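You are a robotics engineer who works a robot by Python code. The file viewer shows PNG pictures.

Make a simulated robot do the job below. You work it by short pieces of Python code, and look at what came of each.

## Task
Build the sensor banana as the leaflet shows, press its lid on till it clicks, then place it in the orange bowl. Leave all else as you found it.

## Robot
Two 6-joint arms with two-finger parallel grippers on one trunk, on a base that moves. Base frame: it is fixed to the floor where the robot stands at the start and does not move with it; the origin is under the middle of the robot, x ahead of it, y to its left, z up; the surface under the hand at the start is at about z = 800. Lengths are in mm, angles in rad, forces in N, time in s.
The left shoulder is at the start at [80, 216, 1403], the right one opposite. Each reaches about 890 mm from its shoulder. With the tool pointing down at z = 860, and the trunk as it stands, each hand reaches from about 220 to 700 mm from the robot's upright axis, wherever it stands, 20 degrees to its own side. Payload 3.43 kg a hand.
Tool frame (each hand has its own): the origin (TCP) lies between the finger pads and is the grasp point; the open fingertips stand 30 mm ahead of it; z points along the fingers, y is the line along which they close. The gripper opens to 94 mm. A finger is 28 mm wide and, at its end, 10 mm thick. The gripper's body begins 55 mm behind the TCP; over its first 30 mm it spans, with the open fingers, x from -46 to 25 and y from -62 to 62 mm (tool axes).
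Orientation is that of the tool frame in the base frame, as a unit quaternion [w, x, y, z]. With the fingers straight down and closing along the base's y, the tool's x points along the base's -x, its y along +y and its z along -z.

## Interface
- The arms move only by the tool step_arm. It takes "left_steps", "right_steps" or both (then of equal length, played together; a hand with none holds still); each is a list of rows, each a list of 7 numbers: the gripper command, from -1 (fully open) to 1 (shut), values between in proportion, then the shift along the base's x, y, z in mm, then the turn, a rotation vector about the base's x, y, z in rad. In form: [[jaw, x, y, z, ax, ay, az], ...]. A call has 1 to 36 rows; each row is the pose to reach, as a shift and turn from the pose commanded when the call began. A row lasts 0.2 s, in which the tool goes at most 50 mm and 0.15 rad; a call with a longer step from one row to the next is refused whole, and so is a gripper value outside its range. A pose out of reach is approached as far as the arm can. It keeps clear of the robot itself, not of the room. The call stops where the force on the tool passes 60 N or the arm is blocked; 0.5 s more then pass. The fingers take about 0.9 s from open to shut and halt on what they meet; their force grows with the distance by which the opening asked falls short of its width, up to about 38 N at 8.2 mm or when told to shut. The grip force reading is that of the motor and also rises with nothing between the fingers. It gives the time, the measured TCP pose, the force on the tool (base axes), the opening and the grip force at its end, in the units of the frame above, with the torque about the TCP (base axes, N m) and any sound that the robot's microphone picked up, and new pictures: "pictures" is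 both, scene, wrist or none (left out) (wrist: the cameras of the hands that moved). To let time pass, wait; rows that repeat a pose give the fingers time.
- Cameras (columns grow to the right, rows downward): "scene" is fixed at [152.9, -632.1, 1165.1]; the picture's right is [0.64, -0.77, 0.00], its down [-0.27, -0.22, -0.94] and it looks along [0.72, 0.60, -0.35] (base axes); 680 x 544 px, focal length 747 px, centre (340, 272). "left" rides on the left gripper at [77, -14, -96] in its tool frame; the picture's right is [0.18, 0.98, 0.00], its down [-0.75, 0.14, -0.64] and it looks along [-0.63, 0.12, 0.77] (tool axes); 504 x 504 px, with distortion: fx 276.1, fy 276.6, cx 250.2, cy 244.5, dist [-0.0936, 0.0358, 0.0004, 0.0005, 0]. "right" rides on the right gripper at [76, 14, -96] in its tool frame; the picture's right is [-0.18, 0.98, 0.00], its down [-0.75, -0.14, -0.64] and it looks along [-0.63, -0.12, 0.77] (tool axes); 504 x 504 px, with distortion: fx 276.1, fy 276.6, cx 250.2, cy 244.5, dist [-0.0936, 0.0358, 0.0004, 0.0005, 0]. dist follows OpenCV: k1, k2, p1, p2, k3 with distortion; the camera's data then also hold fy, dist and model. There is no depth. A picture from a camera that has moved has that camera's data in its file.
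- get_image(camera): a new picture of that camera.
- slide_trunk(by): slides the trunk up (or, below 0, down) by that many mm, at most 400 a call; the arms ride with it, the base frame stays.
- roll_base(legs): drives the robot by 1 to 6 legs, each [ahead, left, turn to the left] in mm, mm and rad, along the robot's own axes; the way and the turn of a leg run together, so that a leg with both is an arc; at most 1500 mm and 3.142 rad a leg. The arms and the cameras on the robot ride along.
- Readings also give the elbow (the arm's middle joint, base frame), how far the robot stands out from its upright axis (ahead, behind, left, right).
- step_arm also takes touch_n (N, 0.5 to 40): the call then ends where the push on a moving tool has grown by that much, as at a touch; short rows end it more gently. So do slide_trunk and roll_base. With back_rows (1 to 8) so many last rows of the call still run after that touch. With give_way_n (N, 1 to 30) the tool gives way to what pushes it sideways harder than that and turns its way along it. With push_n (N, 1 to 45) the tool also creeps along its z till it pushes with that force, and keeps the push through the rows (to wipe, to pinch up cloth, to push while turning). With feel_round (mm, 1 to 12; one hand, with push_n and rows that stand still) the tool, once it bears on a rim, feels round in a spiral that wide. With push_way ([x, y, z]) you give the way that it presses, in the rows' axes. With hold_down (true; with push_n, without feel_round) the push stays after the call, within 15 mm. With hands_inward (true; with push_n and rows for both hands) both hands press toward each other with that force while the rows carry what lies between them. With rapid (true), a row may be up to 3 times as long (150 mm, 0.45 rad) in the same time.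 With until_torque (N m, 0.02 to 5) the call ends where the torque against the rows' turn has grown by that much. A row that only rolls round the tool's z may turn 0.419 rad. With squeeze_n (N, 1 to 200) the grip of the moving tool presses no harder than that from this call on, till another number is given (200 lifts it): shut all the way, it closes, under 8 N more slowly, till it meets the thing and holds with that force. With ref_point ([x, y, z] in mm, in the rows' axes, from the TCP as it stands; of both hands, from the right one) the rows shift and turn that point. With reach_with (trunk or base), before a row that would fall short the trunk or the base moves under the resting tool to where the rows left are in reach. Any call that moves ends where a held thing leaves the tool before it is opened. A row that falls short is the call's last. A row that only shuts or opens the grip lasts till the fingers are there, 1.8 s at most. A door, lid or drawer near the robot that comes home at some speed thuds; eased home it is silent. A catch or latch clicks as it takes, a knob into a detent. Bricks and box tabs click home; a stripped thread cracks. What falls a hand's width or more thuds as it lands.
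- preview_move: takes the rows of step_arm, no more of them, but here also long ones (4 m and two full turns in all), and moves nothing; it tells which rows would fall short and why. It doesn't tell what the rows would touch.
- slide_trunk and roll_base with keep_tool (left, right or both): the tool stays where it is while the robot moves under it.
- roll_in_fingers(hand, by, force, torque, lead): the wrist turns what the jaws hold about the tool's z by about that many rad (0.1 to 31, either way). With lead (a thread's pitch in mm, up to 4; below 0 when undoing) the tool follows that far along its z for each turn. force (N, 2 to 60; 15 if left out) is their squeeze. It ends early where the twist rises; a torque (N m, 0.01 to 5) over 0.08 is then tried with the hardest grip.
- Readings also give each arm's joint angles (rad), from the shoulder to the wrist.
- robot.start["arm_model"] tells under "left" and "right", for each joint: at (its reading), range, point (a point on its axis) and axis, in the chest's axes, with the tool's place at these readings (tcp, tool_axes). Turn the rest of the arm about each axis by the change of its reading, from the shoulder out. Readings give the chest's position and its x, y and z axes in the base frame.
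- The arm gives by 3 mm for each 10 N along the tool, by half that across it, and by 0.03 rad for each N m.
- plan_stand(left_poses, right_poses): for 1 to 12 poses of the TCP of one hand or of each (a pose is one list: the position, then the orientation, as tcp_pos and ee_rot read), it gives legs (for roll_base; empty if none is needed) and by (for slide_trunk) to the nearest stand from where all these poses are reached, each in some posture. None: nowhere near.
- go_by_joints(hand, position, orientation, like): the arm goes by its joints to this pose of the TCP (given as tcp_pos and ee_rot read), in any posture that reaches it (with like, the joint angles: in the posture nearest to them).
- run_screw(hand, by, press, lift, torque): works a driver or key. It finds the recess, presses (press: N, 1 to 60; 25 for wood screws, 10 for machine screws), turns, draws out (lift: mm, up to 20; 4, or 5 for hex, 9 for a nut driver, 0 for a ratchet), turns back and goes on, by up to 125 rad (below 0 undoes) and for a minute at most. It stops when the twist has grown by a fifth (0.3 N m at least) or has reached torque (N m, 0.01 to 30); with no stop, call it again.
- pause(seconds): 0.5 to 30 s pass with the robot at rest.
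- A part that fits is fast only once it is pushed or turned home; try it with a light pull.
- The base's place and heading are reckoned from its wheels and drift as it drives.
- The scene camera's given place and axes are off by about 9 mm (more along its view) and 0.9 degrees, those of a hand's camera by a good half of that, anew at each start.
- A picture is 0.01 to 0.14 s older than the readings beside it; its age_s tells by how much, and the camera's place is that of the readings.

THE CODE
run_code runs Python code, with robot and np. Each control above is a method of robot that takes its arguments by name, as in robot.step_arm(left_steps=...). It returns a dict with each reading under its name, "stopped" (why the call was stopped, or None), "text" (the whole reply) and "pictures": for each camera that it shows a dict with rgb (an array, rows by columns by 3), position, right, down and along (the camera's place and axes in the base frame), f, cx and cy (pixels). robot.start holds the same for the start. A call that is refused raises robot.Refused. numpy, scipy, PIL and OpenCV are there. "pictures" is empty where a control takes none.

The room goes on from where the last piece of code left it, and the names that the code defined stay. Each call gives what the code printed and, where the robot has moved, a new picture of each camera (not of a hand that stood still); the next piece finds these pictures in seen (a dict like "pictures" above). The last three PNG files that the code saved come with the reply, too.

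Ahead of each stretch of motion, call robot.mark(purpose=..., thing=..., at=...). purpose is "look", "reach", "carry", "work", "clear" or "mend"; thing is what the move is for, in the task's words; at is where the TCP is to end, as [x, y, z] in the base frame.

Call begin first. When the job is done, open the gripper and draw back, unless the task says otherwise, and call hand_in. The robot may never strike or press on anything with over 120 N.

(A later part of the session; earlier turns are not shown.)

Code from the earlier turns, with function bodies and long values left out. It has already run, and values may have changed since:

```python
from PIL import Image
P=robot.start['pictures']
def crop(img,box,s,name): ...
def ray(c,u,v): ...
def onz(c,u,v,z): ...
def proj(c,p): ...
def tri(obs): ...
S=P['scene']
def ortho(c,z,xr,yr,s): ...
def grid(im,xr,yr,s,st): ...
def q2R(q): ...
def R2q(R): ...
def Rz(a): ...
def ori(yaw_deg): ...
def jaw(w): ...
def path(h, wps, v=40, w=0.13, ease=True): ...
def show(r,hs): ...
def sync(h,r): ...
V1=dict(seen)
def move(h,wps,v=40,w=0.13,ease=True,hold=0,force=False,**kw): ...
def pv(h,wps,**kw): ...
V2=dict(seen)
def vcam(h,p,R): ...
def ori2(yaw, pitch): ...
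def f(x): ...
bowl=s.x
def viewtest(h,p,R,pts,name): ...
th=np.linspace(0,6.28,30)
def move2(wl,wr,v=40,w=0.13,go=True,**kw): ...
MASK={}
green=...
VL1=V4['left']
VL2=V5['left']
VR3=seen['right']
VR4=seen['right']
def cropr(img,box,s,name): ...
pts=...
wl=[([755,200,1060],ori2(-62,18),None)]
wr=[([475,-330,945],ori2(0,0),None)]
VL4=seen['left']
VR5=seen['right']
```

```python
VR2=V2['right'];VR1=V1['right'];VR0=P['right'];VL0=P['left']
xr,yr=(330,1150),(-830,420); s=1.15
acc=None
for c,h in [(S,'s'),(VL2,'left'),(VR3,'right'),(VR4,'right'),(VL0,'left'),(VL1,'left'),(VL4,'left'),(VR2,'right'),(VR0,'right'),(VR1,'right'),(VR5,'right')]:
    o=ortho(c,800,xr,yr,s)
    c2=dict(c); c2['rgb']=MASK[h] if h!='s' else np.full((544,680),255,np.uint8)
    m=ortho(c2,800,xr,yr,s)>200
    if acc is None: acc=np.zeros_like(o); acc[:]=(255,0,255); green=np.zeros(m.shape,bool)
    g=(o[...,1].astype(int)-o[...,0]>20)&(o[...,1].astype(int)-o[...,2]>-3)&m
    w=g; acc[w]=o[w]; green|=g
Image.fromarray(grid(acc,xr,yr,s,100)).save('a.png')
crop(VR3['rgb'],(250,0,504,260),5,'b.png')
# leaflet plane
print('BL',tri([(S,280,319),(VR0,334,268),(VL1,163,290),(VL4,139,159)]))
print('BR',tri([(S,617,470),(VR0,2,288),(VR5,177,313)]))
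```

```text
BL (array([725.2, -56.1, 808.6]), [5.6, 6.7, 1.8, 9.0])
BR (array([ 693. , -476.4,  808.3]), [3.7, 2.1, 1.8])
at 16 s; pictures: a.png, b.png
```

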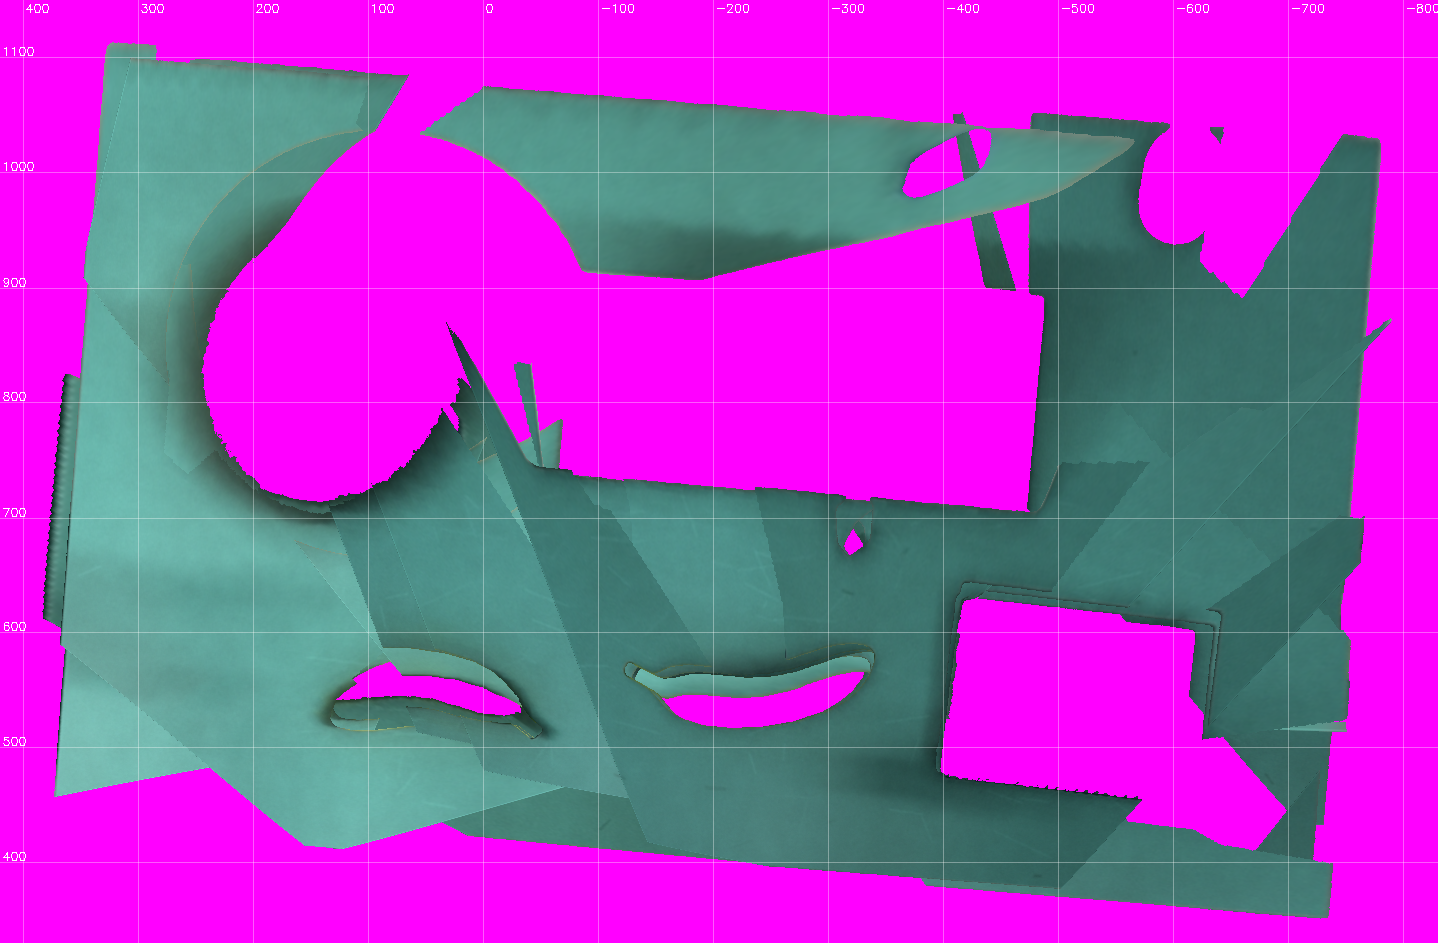

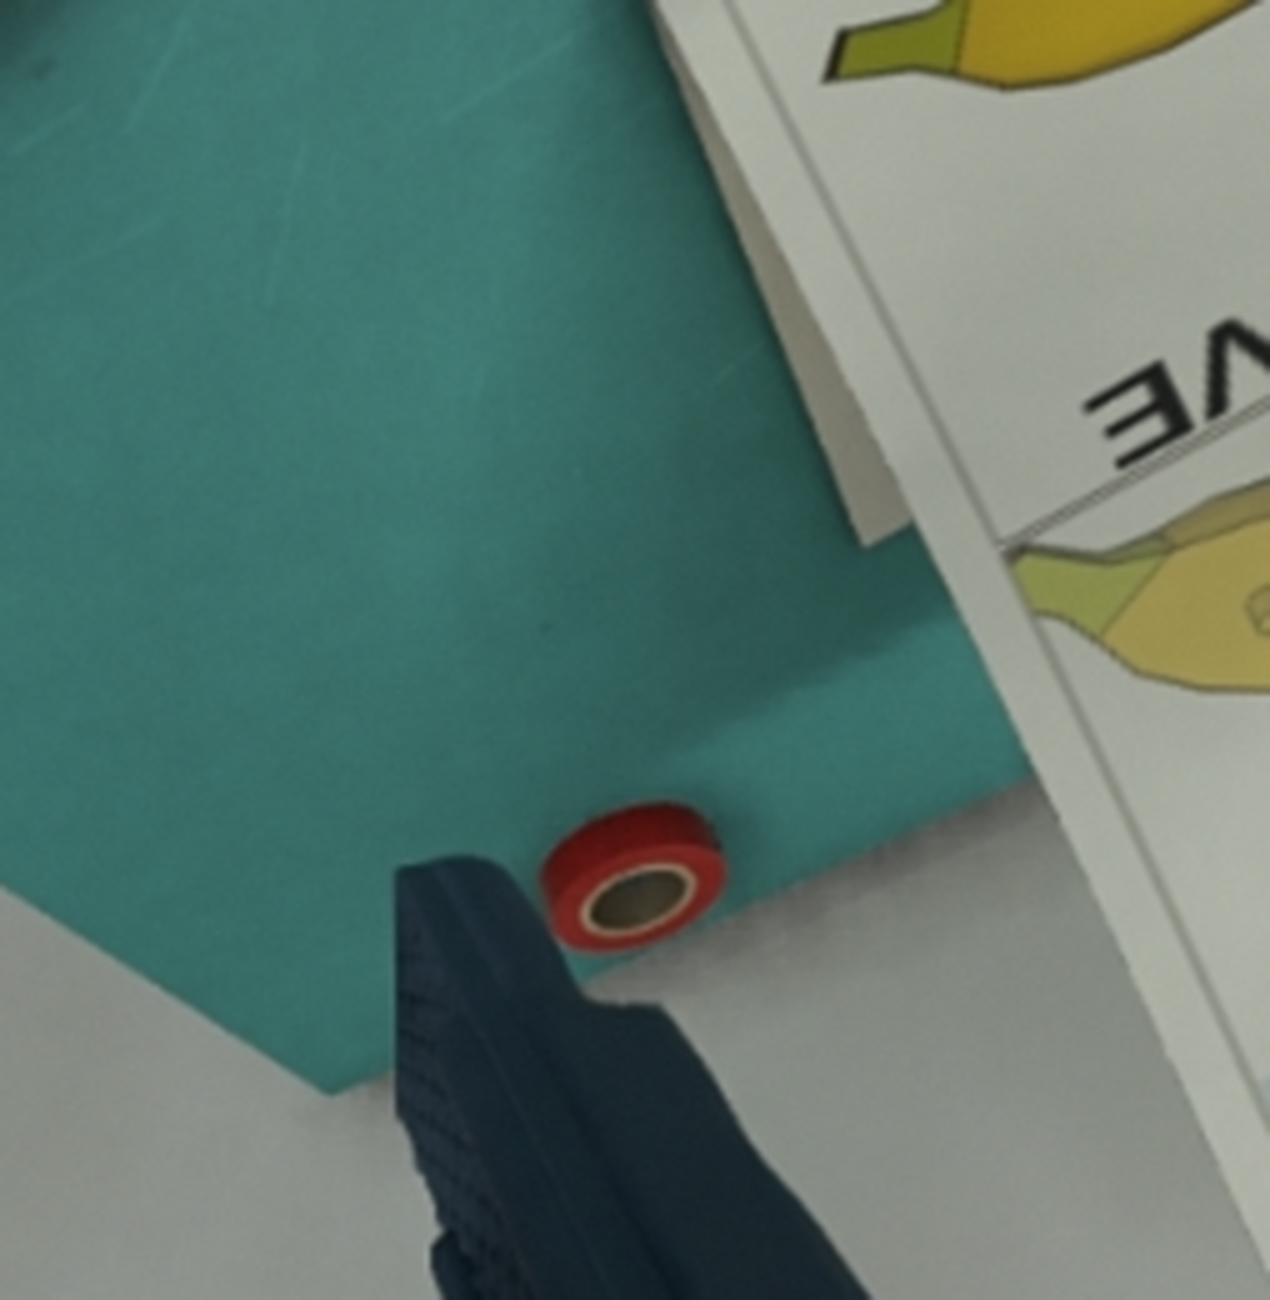

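```python
a=np.radians(-4.0); U=np.array([np.cos(a),np.sin(a),0]);Vv=np.array([-np.sin(a),np.cos(a),0])
def uv(p): return np.array([p@U,p@Vv,p[2]])
for n,(X,Y,z) in dict(bl=(505,525,800),bn=(635,600,800),br=(705,580,800),tl=(520,405,822),tn=(650,480,822),tr=(712,460,822),tf=(570,380,822)).items():
    p=onz(VL4,230-X/18-.5,310-Y/18-.5,z); print(n,p,uv(p))
o,d=ray(S,370,82); t=(-4-o@Vv)/(d@Vv); print('leaflet top',uv(o+t*d))
for n,(u,v) in dict(stanchion=(156,177),corner=(423,184),wallbase=(457,95),doorfar=(447,40),wire=(345,167),tv=(205,220),rack=(60,228),rack2=(0,225)).items(): p=onz(VR4,u,v,0); print(n,p,uv(p))
for n,(u,v) in dict(a=(163,125),b=(100,193),c=(25,303),d=(55,268)).items(): p=onz(VR3,u,v,0); print(n,p,uv(p))
for n,(c,u,v) in dict(handle=(VR4,487,228),handle2=(VR4,499,228),frame=(VR3,178,200),frame2=(VR3,195,200)).items():
    o,d=ray(c,u,v)
    print(n,[uv(o+d*(uu-o@U)/(d@U)) for uu in (1030,1090)])
print('cam pole',proj(VR4,[[153,-632,z] for z in (700,800,900,1000,1100)]))
print('strut',uv(onz(VL4,300-668/7,335-718/7,803)),uv(onz(VL4,300-1040/7,335-918/7,803)))
o,d=ray(VL4,300-880/7,335-330/7); print([uv(o+d*(vv-o@Vv)/(d@Vv)) for vv in (-90,-340)])
crop(VL0['rgb'],(220,0,504,340),4,'a.png')
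crop(S['rgb'],(0,400,200,544),6,'b.png')
cropr(VR4['rgb'],(280,0,504,420),3,'c.png')
```

```text
bl [1012.8 -377.4  800. ] [1036.7 -305.9  800. ]
bn [ 984.4 -368.   800. ] [1007.7 -298.4  800. ]
br [ 979.8 -382.5  800. ] [1004.1 -313.3  800. ]
tl [1011.9 -374.   822. ] [1035.5 -302.5  822. ]
tn [ 983.5 -363.6  822. ] [1006.4 -294.1  822. ]
tr [ 980.  -377.4  822. ] [1004.  -308.1  822. ]
tf [1011.  -388.6  822. ] [1035.7 -317.2  822. ]
leaflet top [ 891.5   -4.  1068.6]
stanchion [-1683.7 -2256.6     0. ] [-1522.2 -2368.6     0. ]
corner [  739.2 -5898.      0. ] [ 1148.8 -5832.1     0. ]
wallbase [  937.5 -2869.9     0. ] [ 1135.4 -2797.5     0. ]
doorfar [  818.9 -2154.      0. ] [  967.2 -2091.6     0. ]
wire [ -122.1 -3774.9     0. ] [  141.5 -3774.2     0. ]
tv [-2919.6 -4397.2     0. ] [-2605.8 -4590.1     0. ]
rack [-4293.7 -2397.5     0. ] [-4116.  -2691.1     0. ]
rack2 [-4310.8 -1624.4     0. ] [-4187.  -1921.2     0. ]
a [  890.4 -1412.1     0. ] [  986.8 -1346.5     0. ]
b [  814.9 -2154.9     0. ] [  963.3 -2092.8     0. ]
c [  711.6 -5552.1     0. ] [ 1097.2 -5488.9     0. ]
d [  819.4 -3771.5     0. ] [ 1080.5 -3705.2     0. ]
handle [array([ 1030. , -2404.6,  1024.3]), array([ 1090. , -2639.5,  1017.1])]
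handle2 [array([ 1030. , -2207.9,  1039.9]), array([ 1090. , -2420. ,  1034.4])]
frame [array([ 1030. , -1241.2,   483.9]), array([ 1090. , -1338.1,   405.8])]
frame2 [array([ 1030. , -1127.1,   544.8]), array([ 1090. , -1210.2,   474.2])]
cam pole [[112.1  31.6]
 [115.6  90.3]
 [119.3 153.9]
 [124.1 223.2]
 [130.8 297.2]]
strut [905.2 -94.1 803. ] [782.5 -89.5 803. ]
[array([863.1, -90. , 943.3]), array([ 975.2, -340. ,  834.4])]
at 16 s; pictures: a.png, b.png, c.png
```

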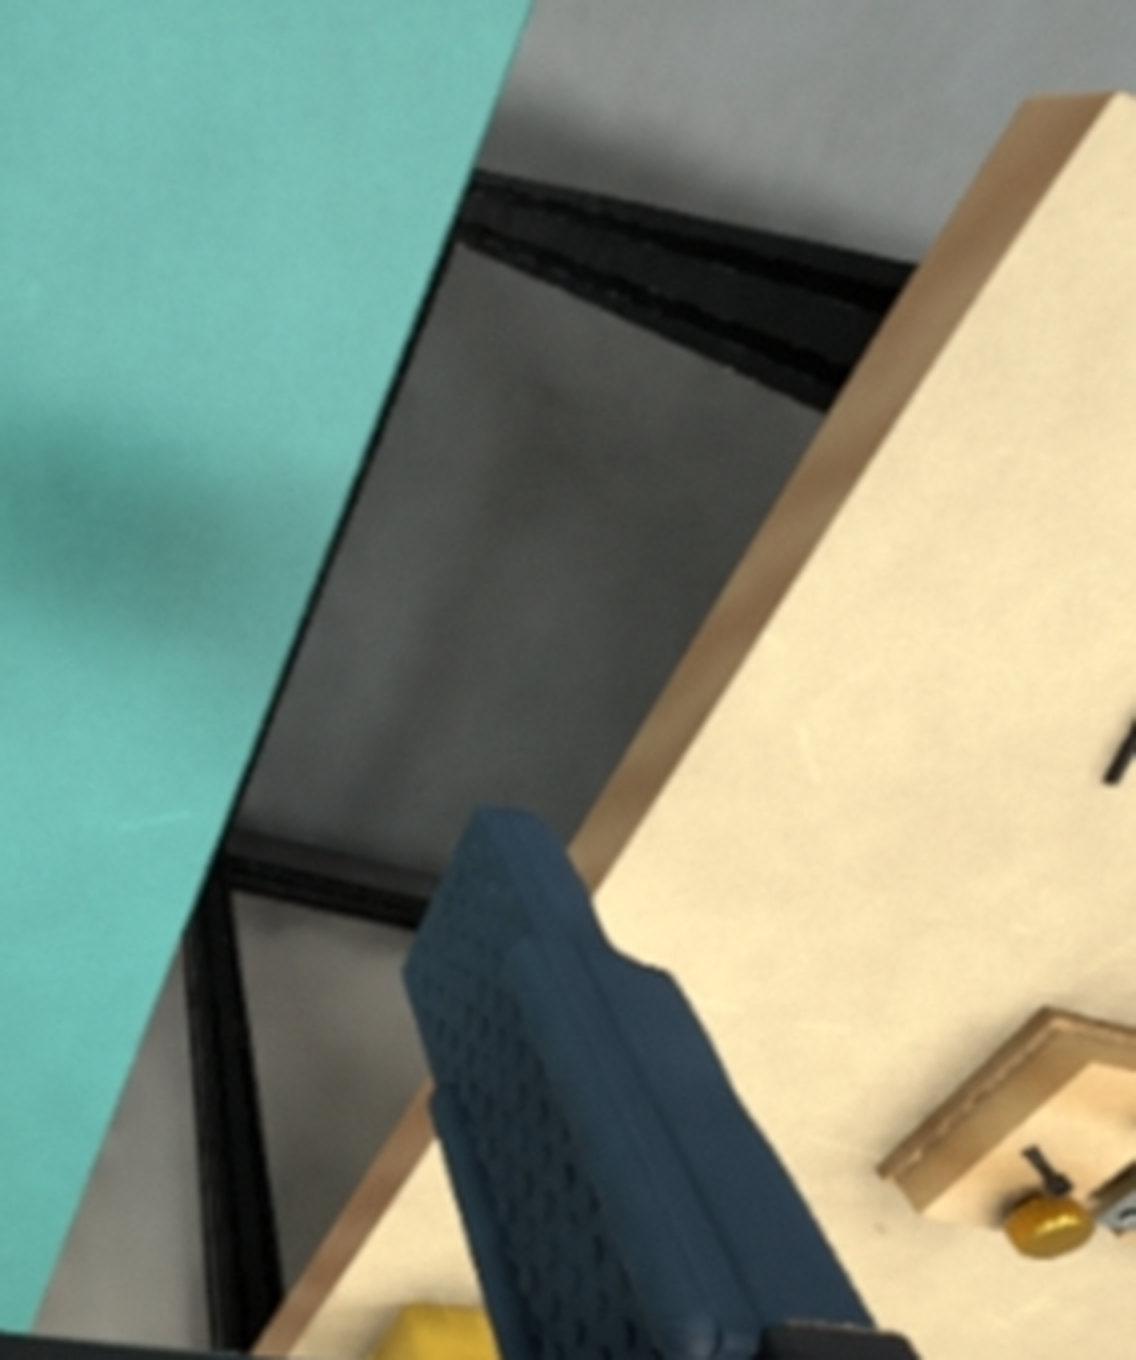

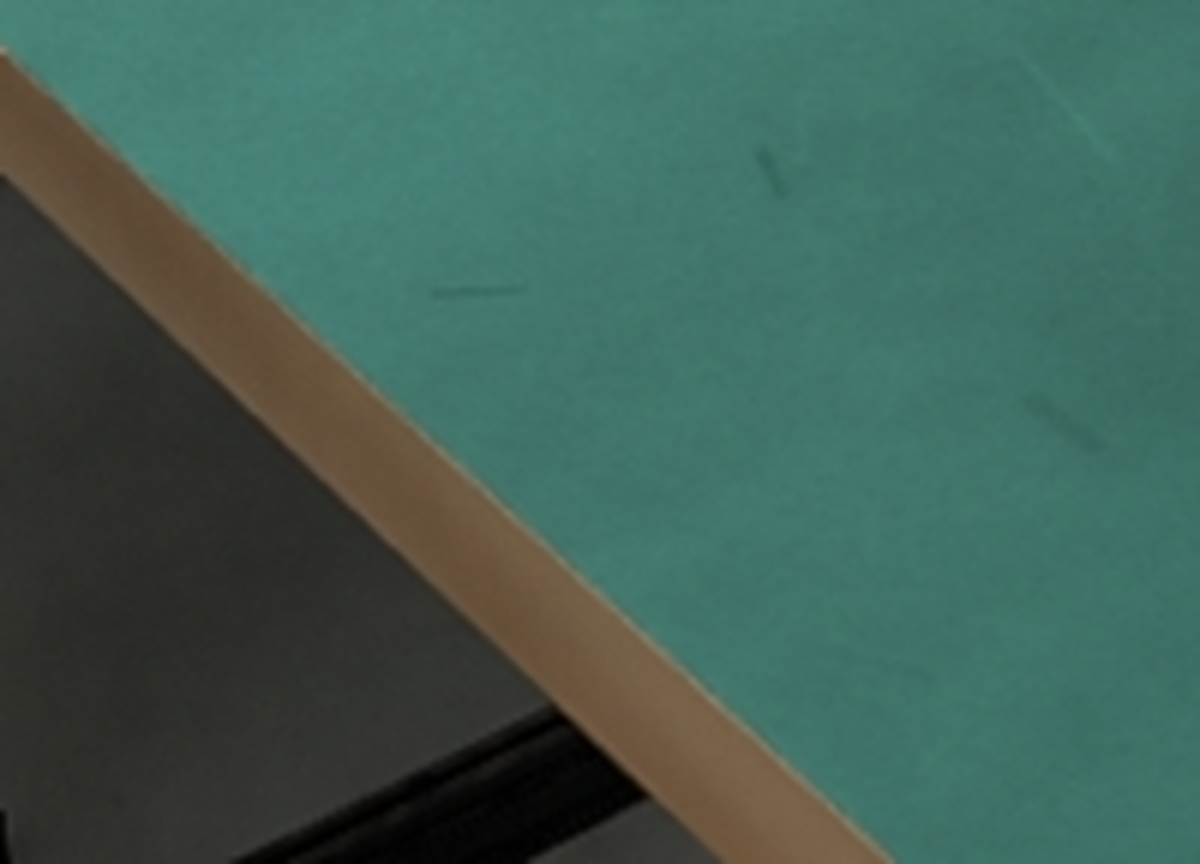

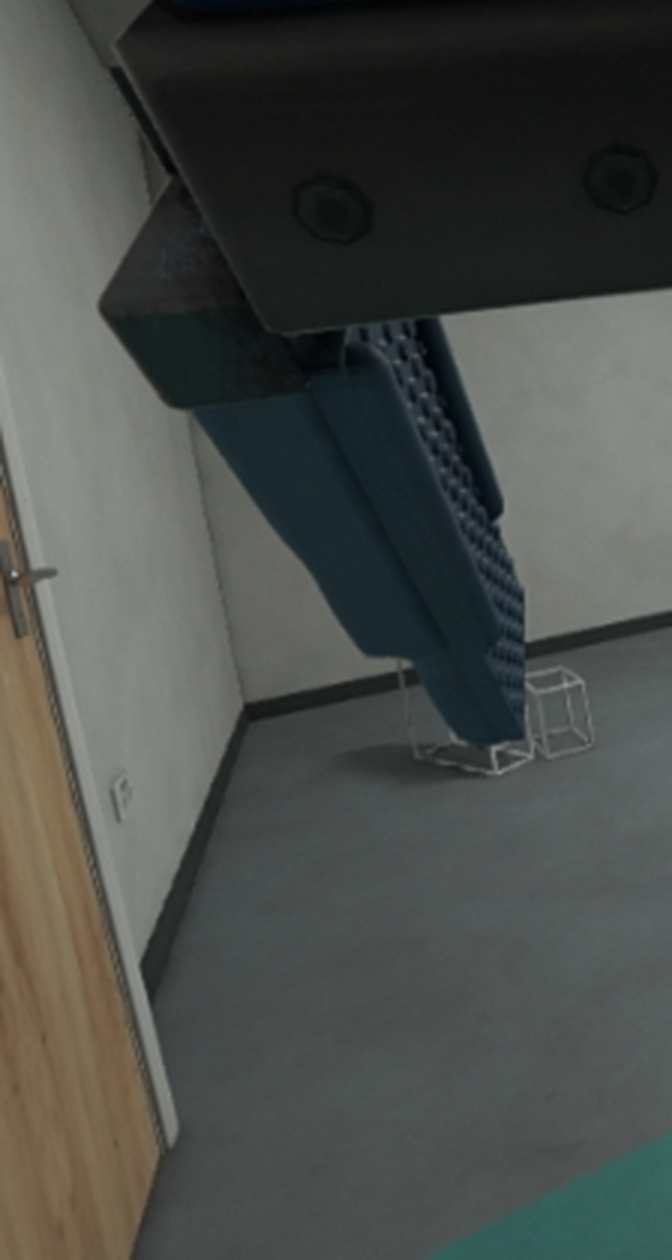

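```python
wl=[([490,300,950],ori2(0,0),None)]
wr=[([210,-520,900],ori2(-45,0),None)]
robot.mark(purpose='reach',thing='blue block',at=[490,300,950])
r=move2(wl,wr,w=0.145)
if r: print(r['stands out'])
```

```text
t 18.7 stopped: None
left pos [489.3, 299.1, 948.1] rot(deg) [-0.11, 0.0, 0.23] F [1.1, -0.4, -1.0] T [-0.04, -0.02, 0.01] w 94.0 g 0.1 q [0.204, 0.213, 0.0, 1.784, 0.0, -1.995, -0.201]
right pos [209.7, -518.3, 900.6] rot(deg) [-0.12, -0.12, -45.13] F [-0.2, -0.9, 0.2] T [0.01, 0.0, 0.0] w 94.1 g 0.2 q [1.166, -0.061, 0.0, 1.958, 0.0, -1.894, -0.38]
[536.0, 332.0, 362.0, 572.0]
at 19 s; pictures: scene, right, left
```

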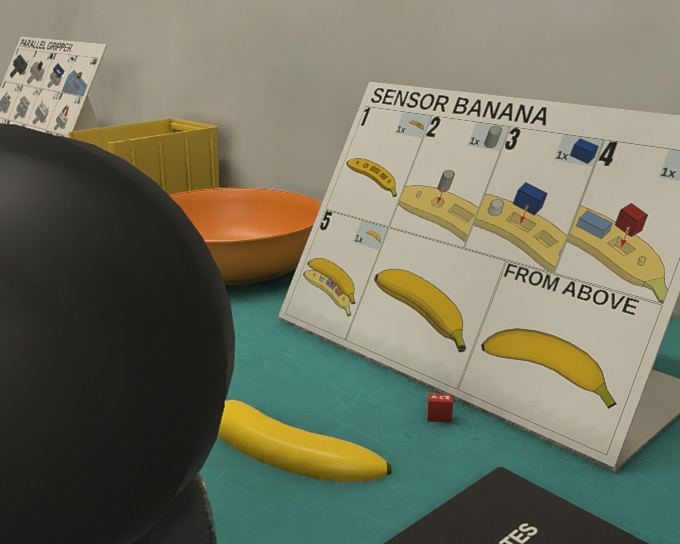

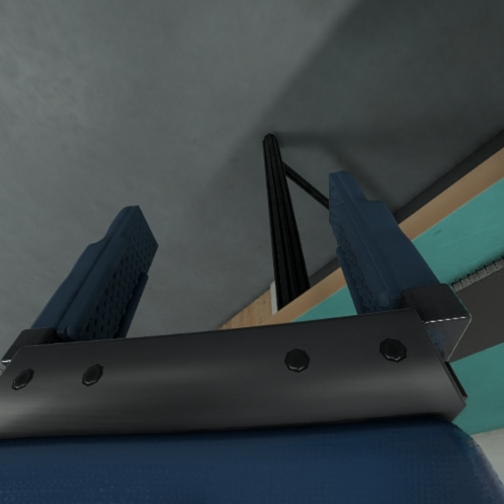

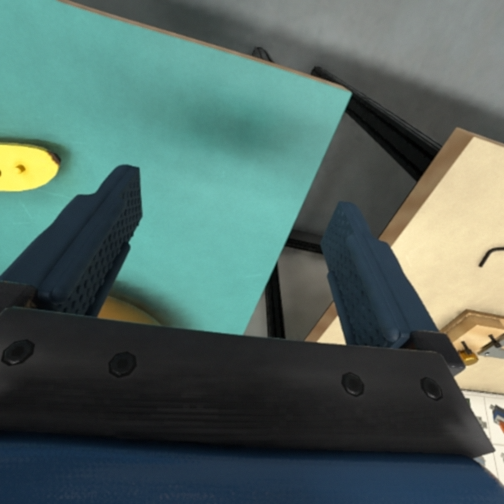

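```python
VL5=seen['left'];VR6=seen['right']
for n,(c,u,v,z) in dict(footR=(VR6,270,137,0),footL=(VL5,260,50,0),footN=(VL5,317,70,0),door1=(VR6,222,326,0),door2=(VR6,270,287,0),frame=(VR6,274,283,0),cornerL=(VL5,351,92,800),edge=(VL5,70,2,800)).items(): p=onz(c,u,v,z); print(n,p,uv(p))
cropr(VR6['rgb'],(200,110,400,340),5,'a.png')
pv('left',[([370,500,935],ori2(80,22),None)])
print(robot.plan_stand(left_poses=[[997,-378,830]+R2q(ori(-19))]))
```

```text
footR [ 412.8 -688.5    0. ] [ 459.8 -658.     0. ]
footL [473.8 329.4   0. ] [449.6 361.7   0. ]
footN [492.2 526.3   0. ] [454.2 559.3   0. ]
door1 [  873.2 -1804.1     0. ] [  996.9 -1738.8     0. ]
door2 [  898.4 -1333.     -0. ] [  989.2 -1267.1    -0. ]
frame [  896.6 -1295.1     0. ] [  984.8 -1229.4     0. ]
cornerL [440.7 374.4 800. ] [413.5 404.2 800. ]
edge [423.  160.9 800. ] [410.8 190.1 800. ]
13 every row is in reach
{'stopped': None, 'text': 'legs: [[225.0, -375.0, 0.0], [0.0, 0.0, -1.047]]\nby: -200.0', 'legs': [[225.0, -375.0, 0.0], [0.0, 0.0, -1.047]], 'by': -200.0, 'pictures': {}}
at 19 s; pictures: scene, a.png
```

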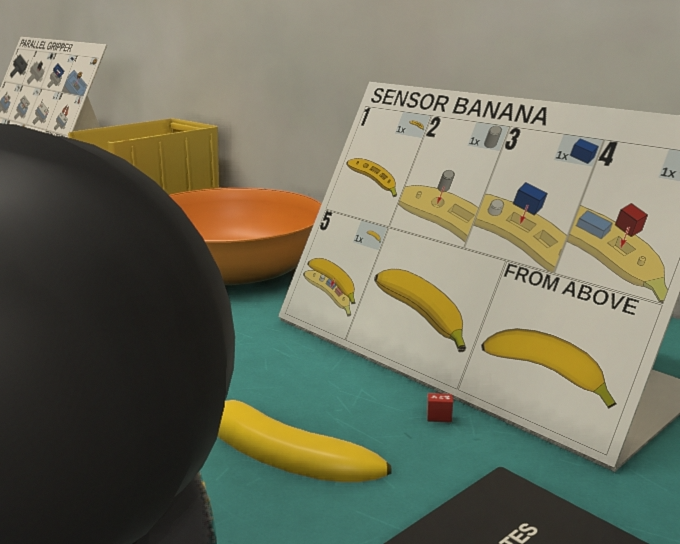

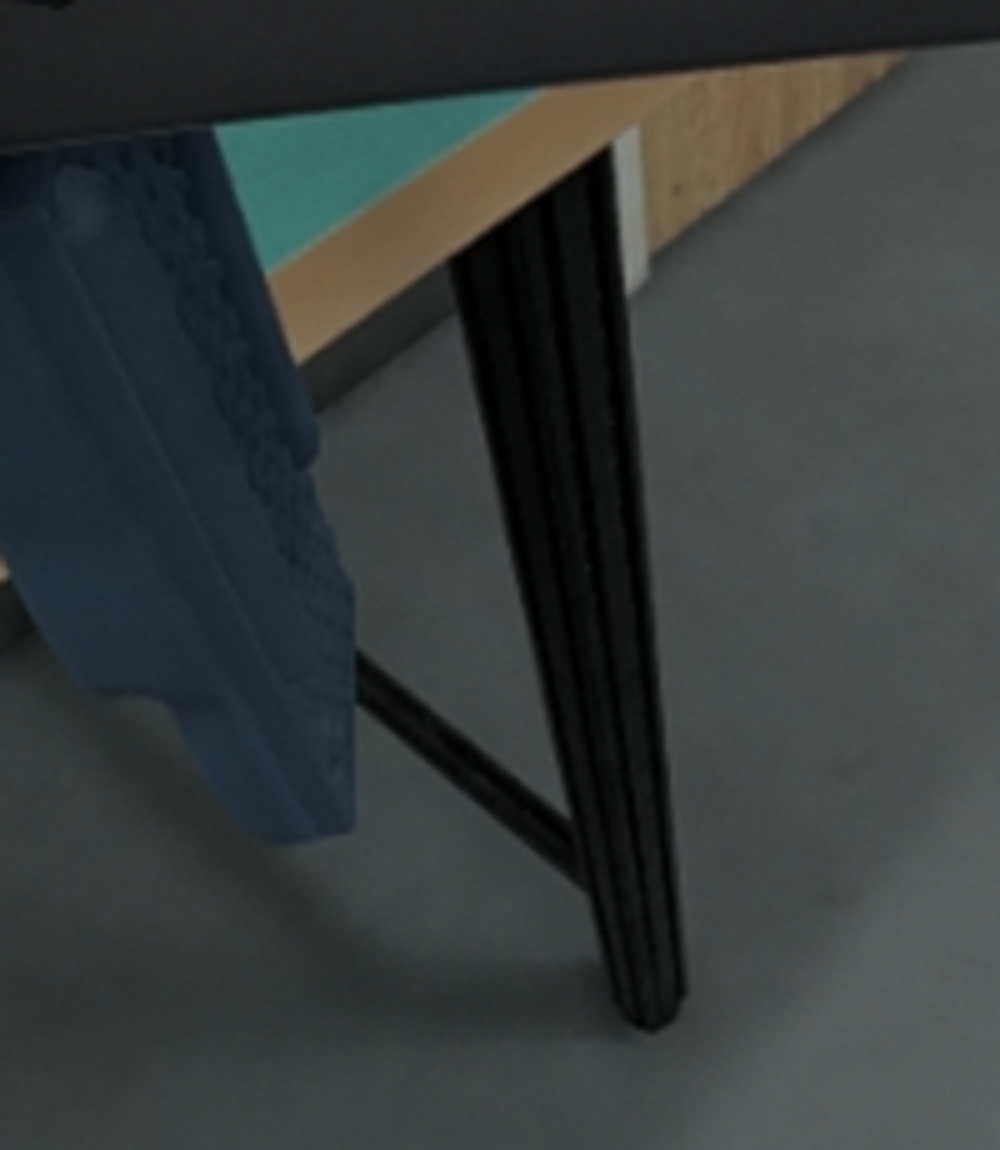

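```python
def T(u,v,z): return u*U+v*Vv+np.array([0,0,z])
robot.mark(purpose='reach',thing='blue block',at=list(T(900,-560,935)))
r=move('left',[([370,490,935],ori2(80,22),None)],w=0.145)
print(r['stands out'])
r=robot.roll_base(legs=[[-38,-1050,-0.068],[530,0,0]])
print(r['text']); sync('left',r); sync('right',r)
```

```text
t 21.4 stopped: None
left pos [371.3, 488.3, 936.1] rot(deg) [15.27, -18.14, 79.21] F [0.4, -0.2, 0.4] T [-0.02, -0.01, 0.01] w 94.0 g 0.1 q [0.621, -0.012, 0.0, 1.972, -0.264, -1.677, 0.712]
[434.0, 332.0, 522.0, 572.0]
time: 32.2
left_tcp_pos: [862.3, -639.3, 934.5]
left_ee_rot: [0.151, -0.59, 0.785, 0.113]
left_force: [0.7, -0.2, 0.1]
left_ft_torque: [0.02, -0.04, -0.03]
left_gripper_width: 94.0
left_grip_force: 0.0
left_joint angles: [0.62, -0.012, 0.0, 1.972, -0.265, -1.677, 0.712]
left_elbow: [572.7, -861.8, 1040.7]
right_tcp_pos: [590.8, -1620.9, 900.6]
right_ee_rot: [0.001, 0.434, 0.901, -0.001]
right_force: [-0.3, 0.4, -0.1]
right_ft_torque: [-0.01, 0.0, 0.0]
right_gripper_width: 94.1
right_grip_force: 0.0
right_joint angles: [1.166, -0.059, 0.0, 1.958, 0.0, -1.895, -0.38]
right_elbow: [500.0, -1321.1, 1039.6]
trunk travel left (down, up): [-734.0, 106.0]
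robot x, y, heading: [438.1, -1083.0, -0.116]
stands out: [434.0, 366.0, 521.0, 572.0]
chest position: [439.5, -1083.2, 1402.5]
chest axes: [[0.9939, -0.1105, 0.0005], [0.1105, 0.9939, 0.0], [-0.0005, 0.0, 1.0]]
at 32 s; pictures: scene, right, left
```

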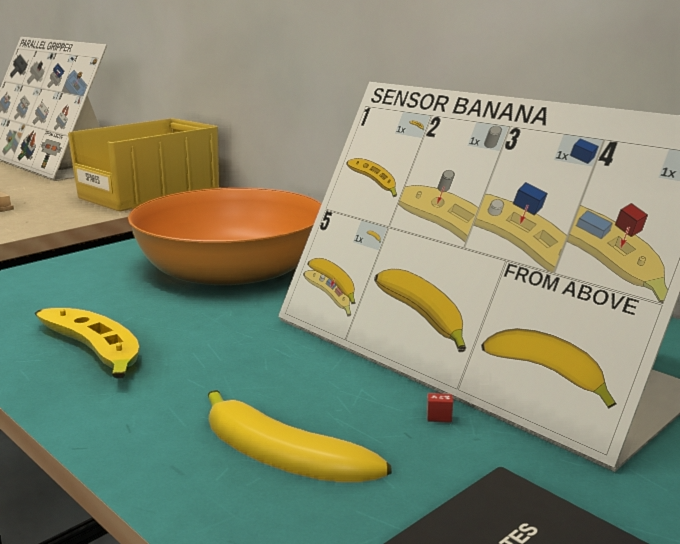

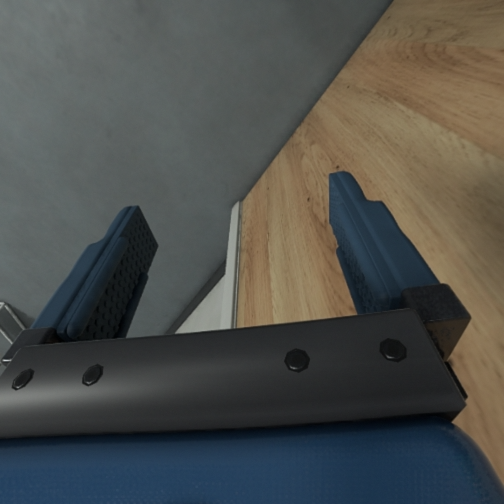

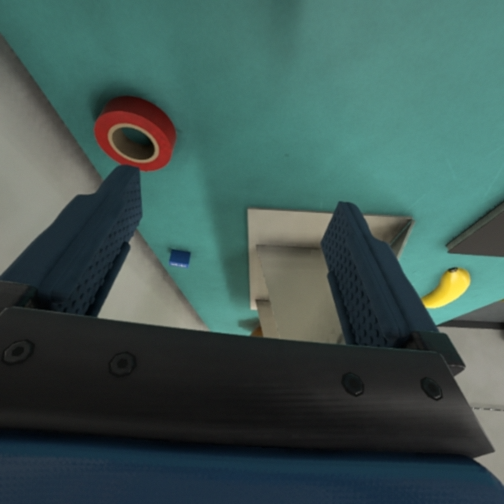

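```python
VL6=seen['left'];VR7=seen['right'];S2=seen['scene']
cropr(VL6['rgb'],(150,190,330,345),7,'a.png')
cropr(VL6['rgb'],(195,295,275,345),16,'b.png')
cropr(VL6['rgb'],(160,240,200,278),24,'c.png')
for n,(c,u,v,z) in dict(plateBack=(VL6,248,208,803),plateFront=(VL6,412,217,803),blue=(VL6,180,262,822),tape=(VL6,133,143,819),wall1=(VL6,2,37,800),wall2=(VL6,80,148,800),wall3=(VL6,205,325,800),notes=(VL6,447,247,811),door1=(VR7,243,200,0),door2=(VR7,392,3,0),wallb=(VR7,168,332,0)).items(): p=onz(c,u,v,z); print(n,p,uv(p))
print('plateBack old',uv(onz(VR3,423,109,803)),'tape old',uv(onz(VR3,377,180,819)))
```

```text
plateBack [ 891.7 -483.3  803. ] [ 923.3 -419.9  803. ]
plateFront [ 697.8 -464.5  803. ] [ 728.5 -414.7  803. ]
blue [1012.5 -369.2  822. ] [1035.7 -297.7  822. ]
tape [ 975.6 -600.3  819. ] [1015.1 -530.8  819. ]
wall1 [1038.6 -679.5  800. ] [1083.4 -605.4  800. ]
wall2 [1048.1 -583.4  800. ] [1086.3 -508.9  800. ]
wall3 [1122.9  189.7  800. ] [1107.   267.6  800. ]
notes [ 630.8 -405.9  811. ] [ 657.6 -360.9  811. ]
door1 [  811.2 -2096.2     0. ] [  955.5 -2034.5     0. ]
door2 [  884.4 -1322.1     0. ] [  974.4 -1257.2     0. ]
wallb [  829.6 -3220.      0. ] [ 1052.1 -3154.3     0. ]
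plateBack old [ 920.2 -423.1  803. ] tape old [1014.2 -533.8  819. ]
at 32 s; pictures: a.png, b.png, c.png
```

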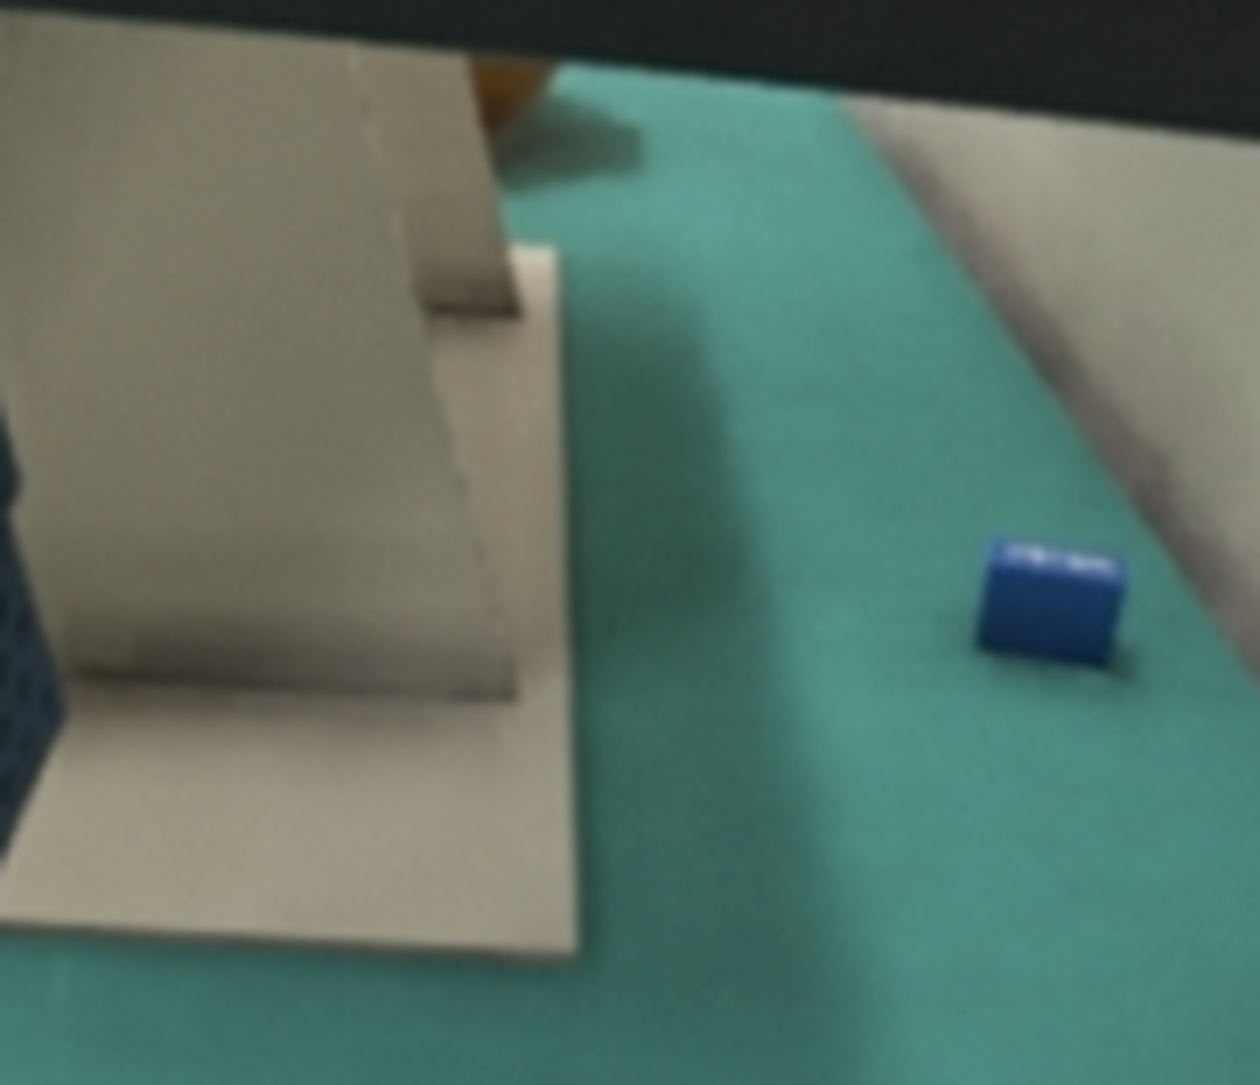

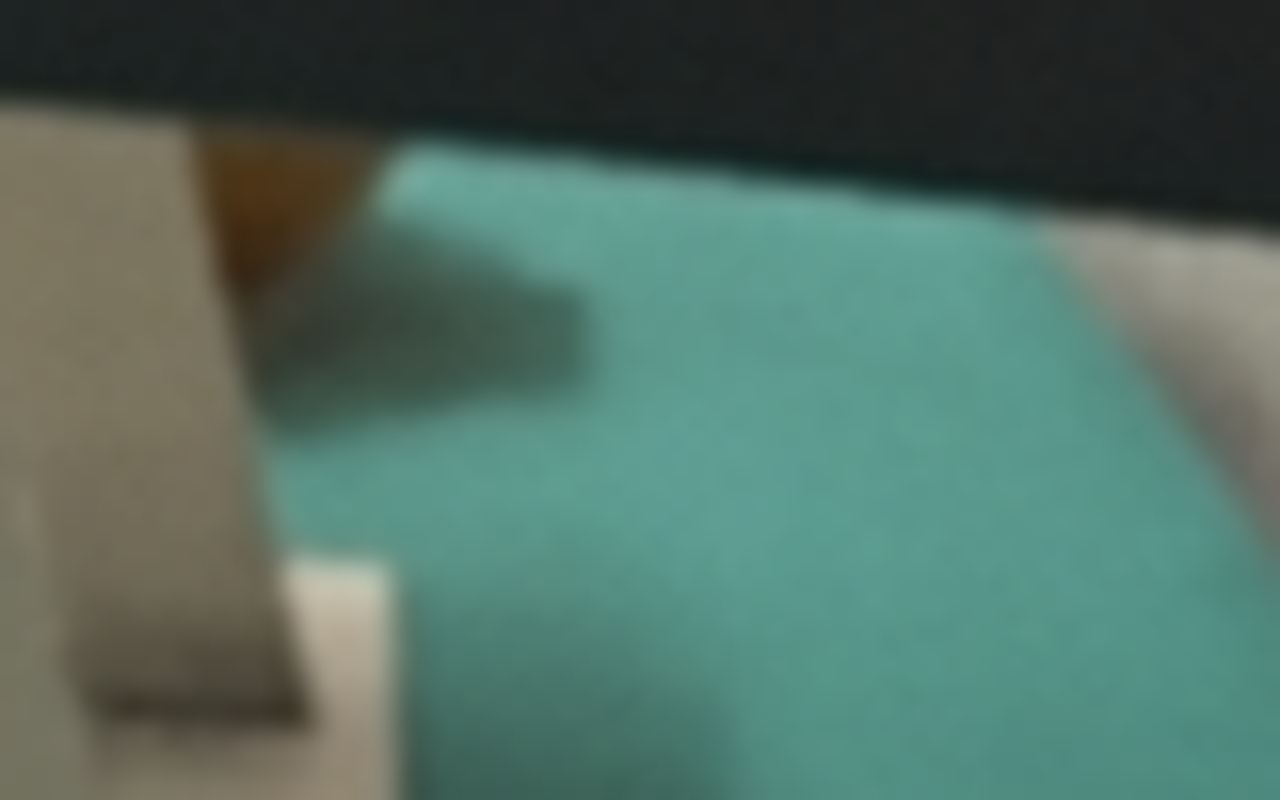

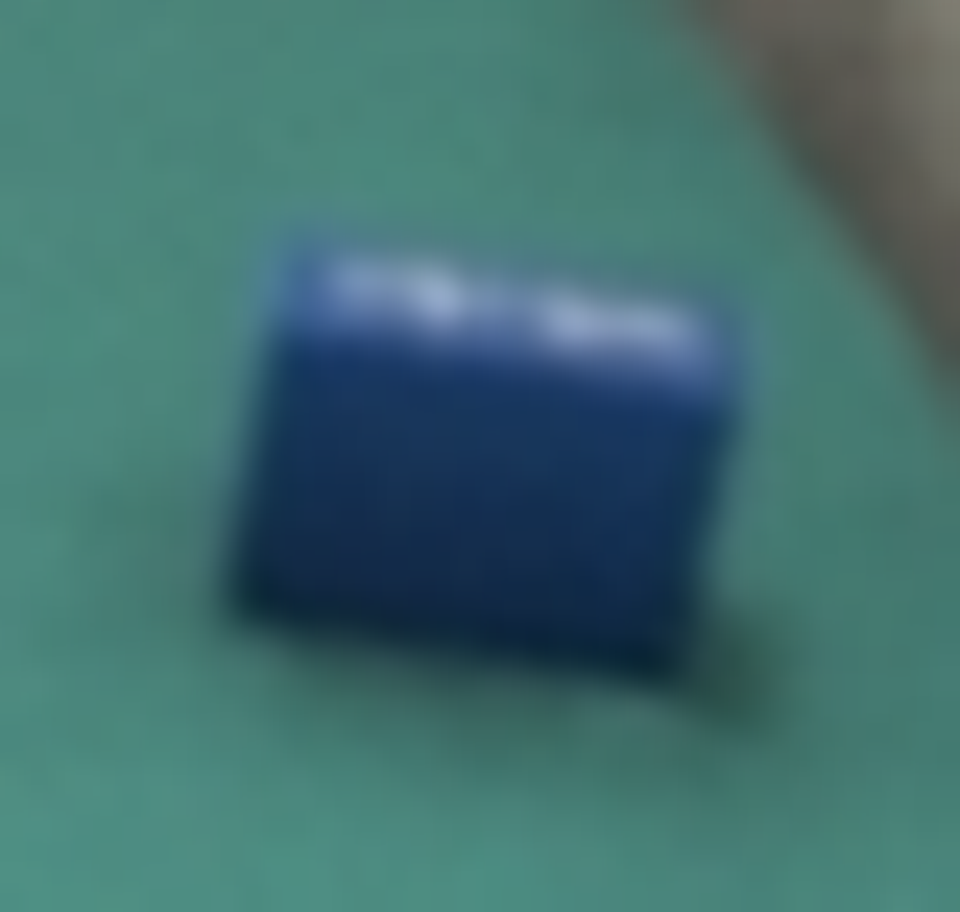

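```python
wl=[(T(905,-590,925),ori2(-17,0),None)]
wr=[(None,ori2(58,0),None)]
robot.mark(purpose='reach',thing='blue block',at=list(T(905,-590,925)))
r=move2(wl,wr,w=0.145)
if r: print(r['stands out'])
```

```text
t 35.5 stopped: None
left pos [861.7, -651.1, 925.8] rot(deg) [-0.12, -0.23, -17.02] F [-0.4, 0.2, -0.3] T [-0.03, -0.02, 0.0] w 94.0 g 0.0 q [0.733, 0.124, 0.0, 1.826, 0.003, -1.948, -0.918]
right pos [591.4, -1621.2, 901.3] rot(deg) [0.36, -0.12, 58.05] F [0.0, 0.1, -0.3] T [0.0, 0.0, -0.01] w 94.1 g 0.0 q [1.166, -0.054, 0.0, 1.951, 0.0, -1.902, -2.29]
[424.0, 366.0, 541.0, 608.0]
at 36 s; pictures: scene, right, left
```

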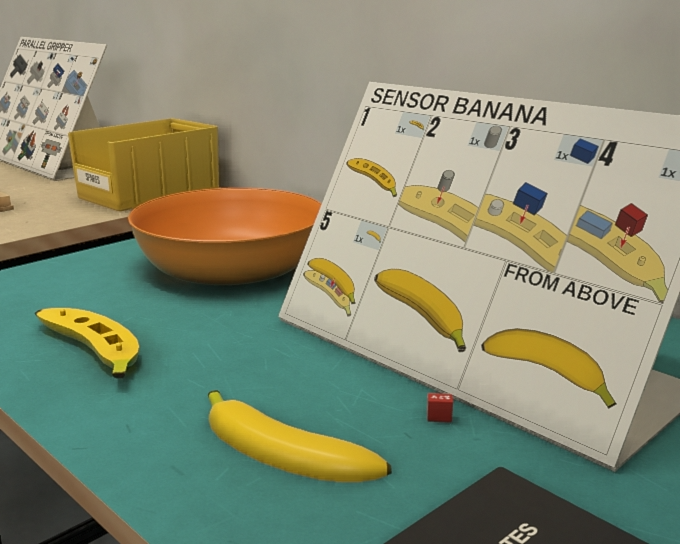

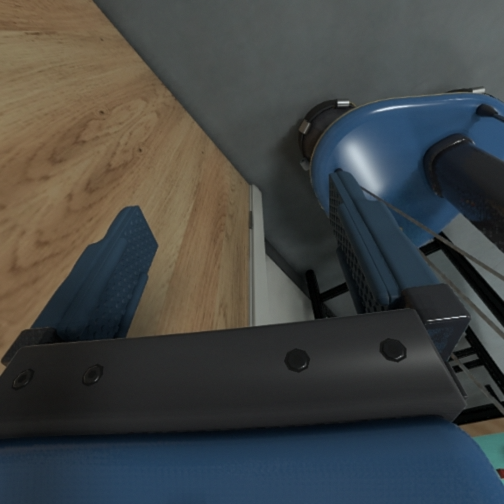

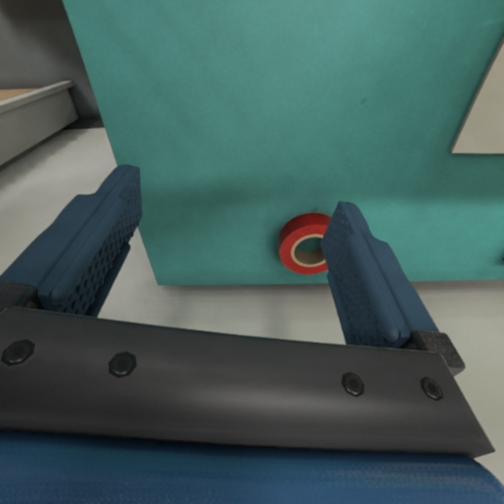

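```python
VL7=seen['left'];VR8=seen['right']
crop(VR8['rgb'],(230,60,504,340),4.5,'a.png')
def robf(p,r):
    x,y,h=r['robot x, y, heading']; d=p[:2]-[x,y]; return np.array([d[0]*np.cos(h)+d[1]*np.sin(h),-d[0]*np.sin(h)+d[1]*np.cos(h)])
for z in (80,200,300):
    print(z,[robf(onz(VR8,u,v,z),r) for u,v in [(298,135),(312,105),(340,100),(310,170),(320,135),(345,112),(420,96),(480,92),(322,210),(425,245),(450,218)]])
for n,(c,u,v,z) in dict(d1=(VR8,100,6,0),d2=(VR8,250,183,0),f=(VR8,258,187,0),w1=(VR8,268,242,0),w2=(VR8,305,280,0),leg=(VR8,310,272,0),corner=(VL7,158,285,800),edge=(VL7,65,2,800),f2=(VL7,72,82,0),f3=(VL7,78,118,0),plate=(VL7,453,152,803),back=(VL7,500,280,800)).items(): p=onz(c,u,v,z); print(n,uv(p),robf(p,r))
```

```text
80 [array([ 213., -237.]), array([ 129.9, -293.4]), array([  51.2, -256.5]), array([ 240.5, -103. ]), array([ 153. , -194.7]), array([  53.3, -214.5]), array([-162.1, -124.5]), array([-322.1,  -27.7]), array([282.7,  76.6]), array([-19.9, 523.5]), array([-146.9,  431.8])]
200 [array([ 207.1, -281.8]), array([ 134.9, -330.7]), array([  66.5, -298.7]), array([ 231. , -165.2]), array([ 155., -245.]), array([  68.3, -262.2]), array([-119., -184.]), array([-258. ,  -99.8]), array([267.7,  -9.1]), array([  4.7, 379.3]), array([-105.7,  299.6])]
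300 [array([ 202.2, -319.1]), array([ 139. , -361.9]), array([  79.2, -333.8]), array([ 223.1, -217.1]), array([ 156.6, -286.9]), array([  80.8, -301.9]), array([ -83. , -233.5]), array([-204.7, -159.9]), array([255.2, -80.6]), array([ 25.1, 259.2]), array([-71.4, 189.5])]
d1 [  955.7 -1929.5     0. ] [ 483.3 -858.3]
d2 [  974.4 -1223.9     0. ] [ 469.4 -152.6]
f [  960.4 -1189.7     0. ] [ 453.8 -119. ]
w1 [1099.3 -931.2    0. ] [580.6 145.5]
w2 [1100.4 -593.6   -0. ] [566.1 482.8]
leg [1048.1 -630.     0. ] [515.6 444.1]
corner [1072.6 -707.3  800. ] [543.6 368. ]
edge [ 810.  -700.3  800. ] [281.  362.8]
f2 [  950.3 -1192.4     0. ] [ 443.8 -122.3]
f3 [ 1065.1 -1221.2     0. ] [ 559.8 -145.7]
plate [ 915.8 -418.8  803. ] [373.6 648.9]
back [1082.7 -283.3  800. ] [534.1 792. ]
at 36 s; pictures: a.png
```

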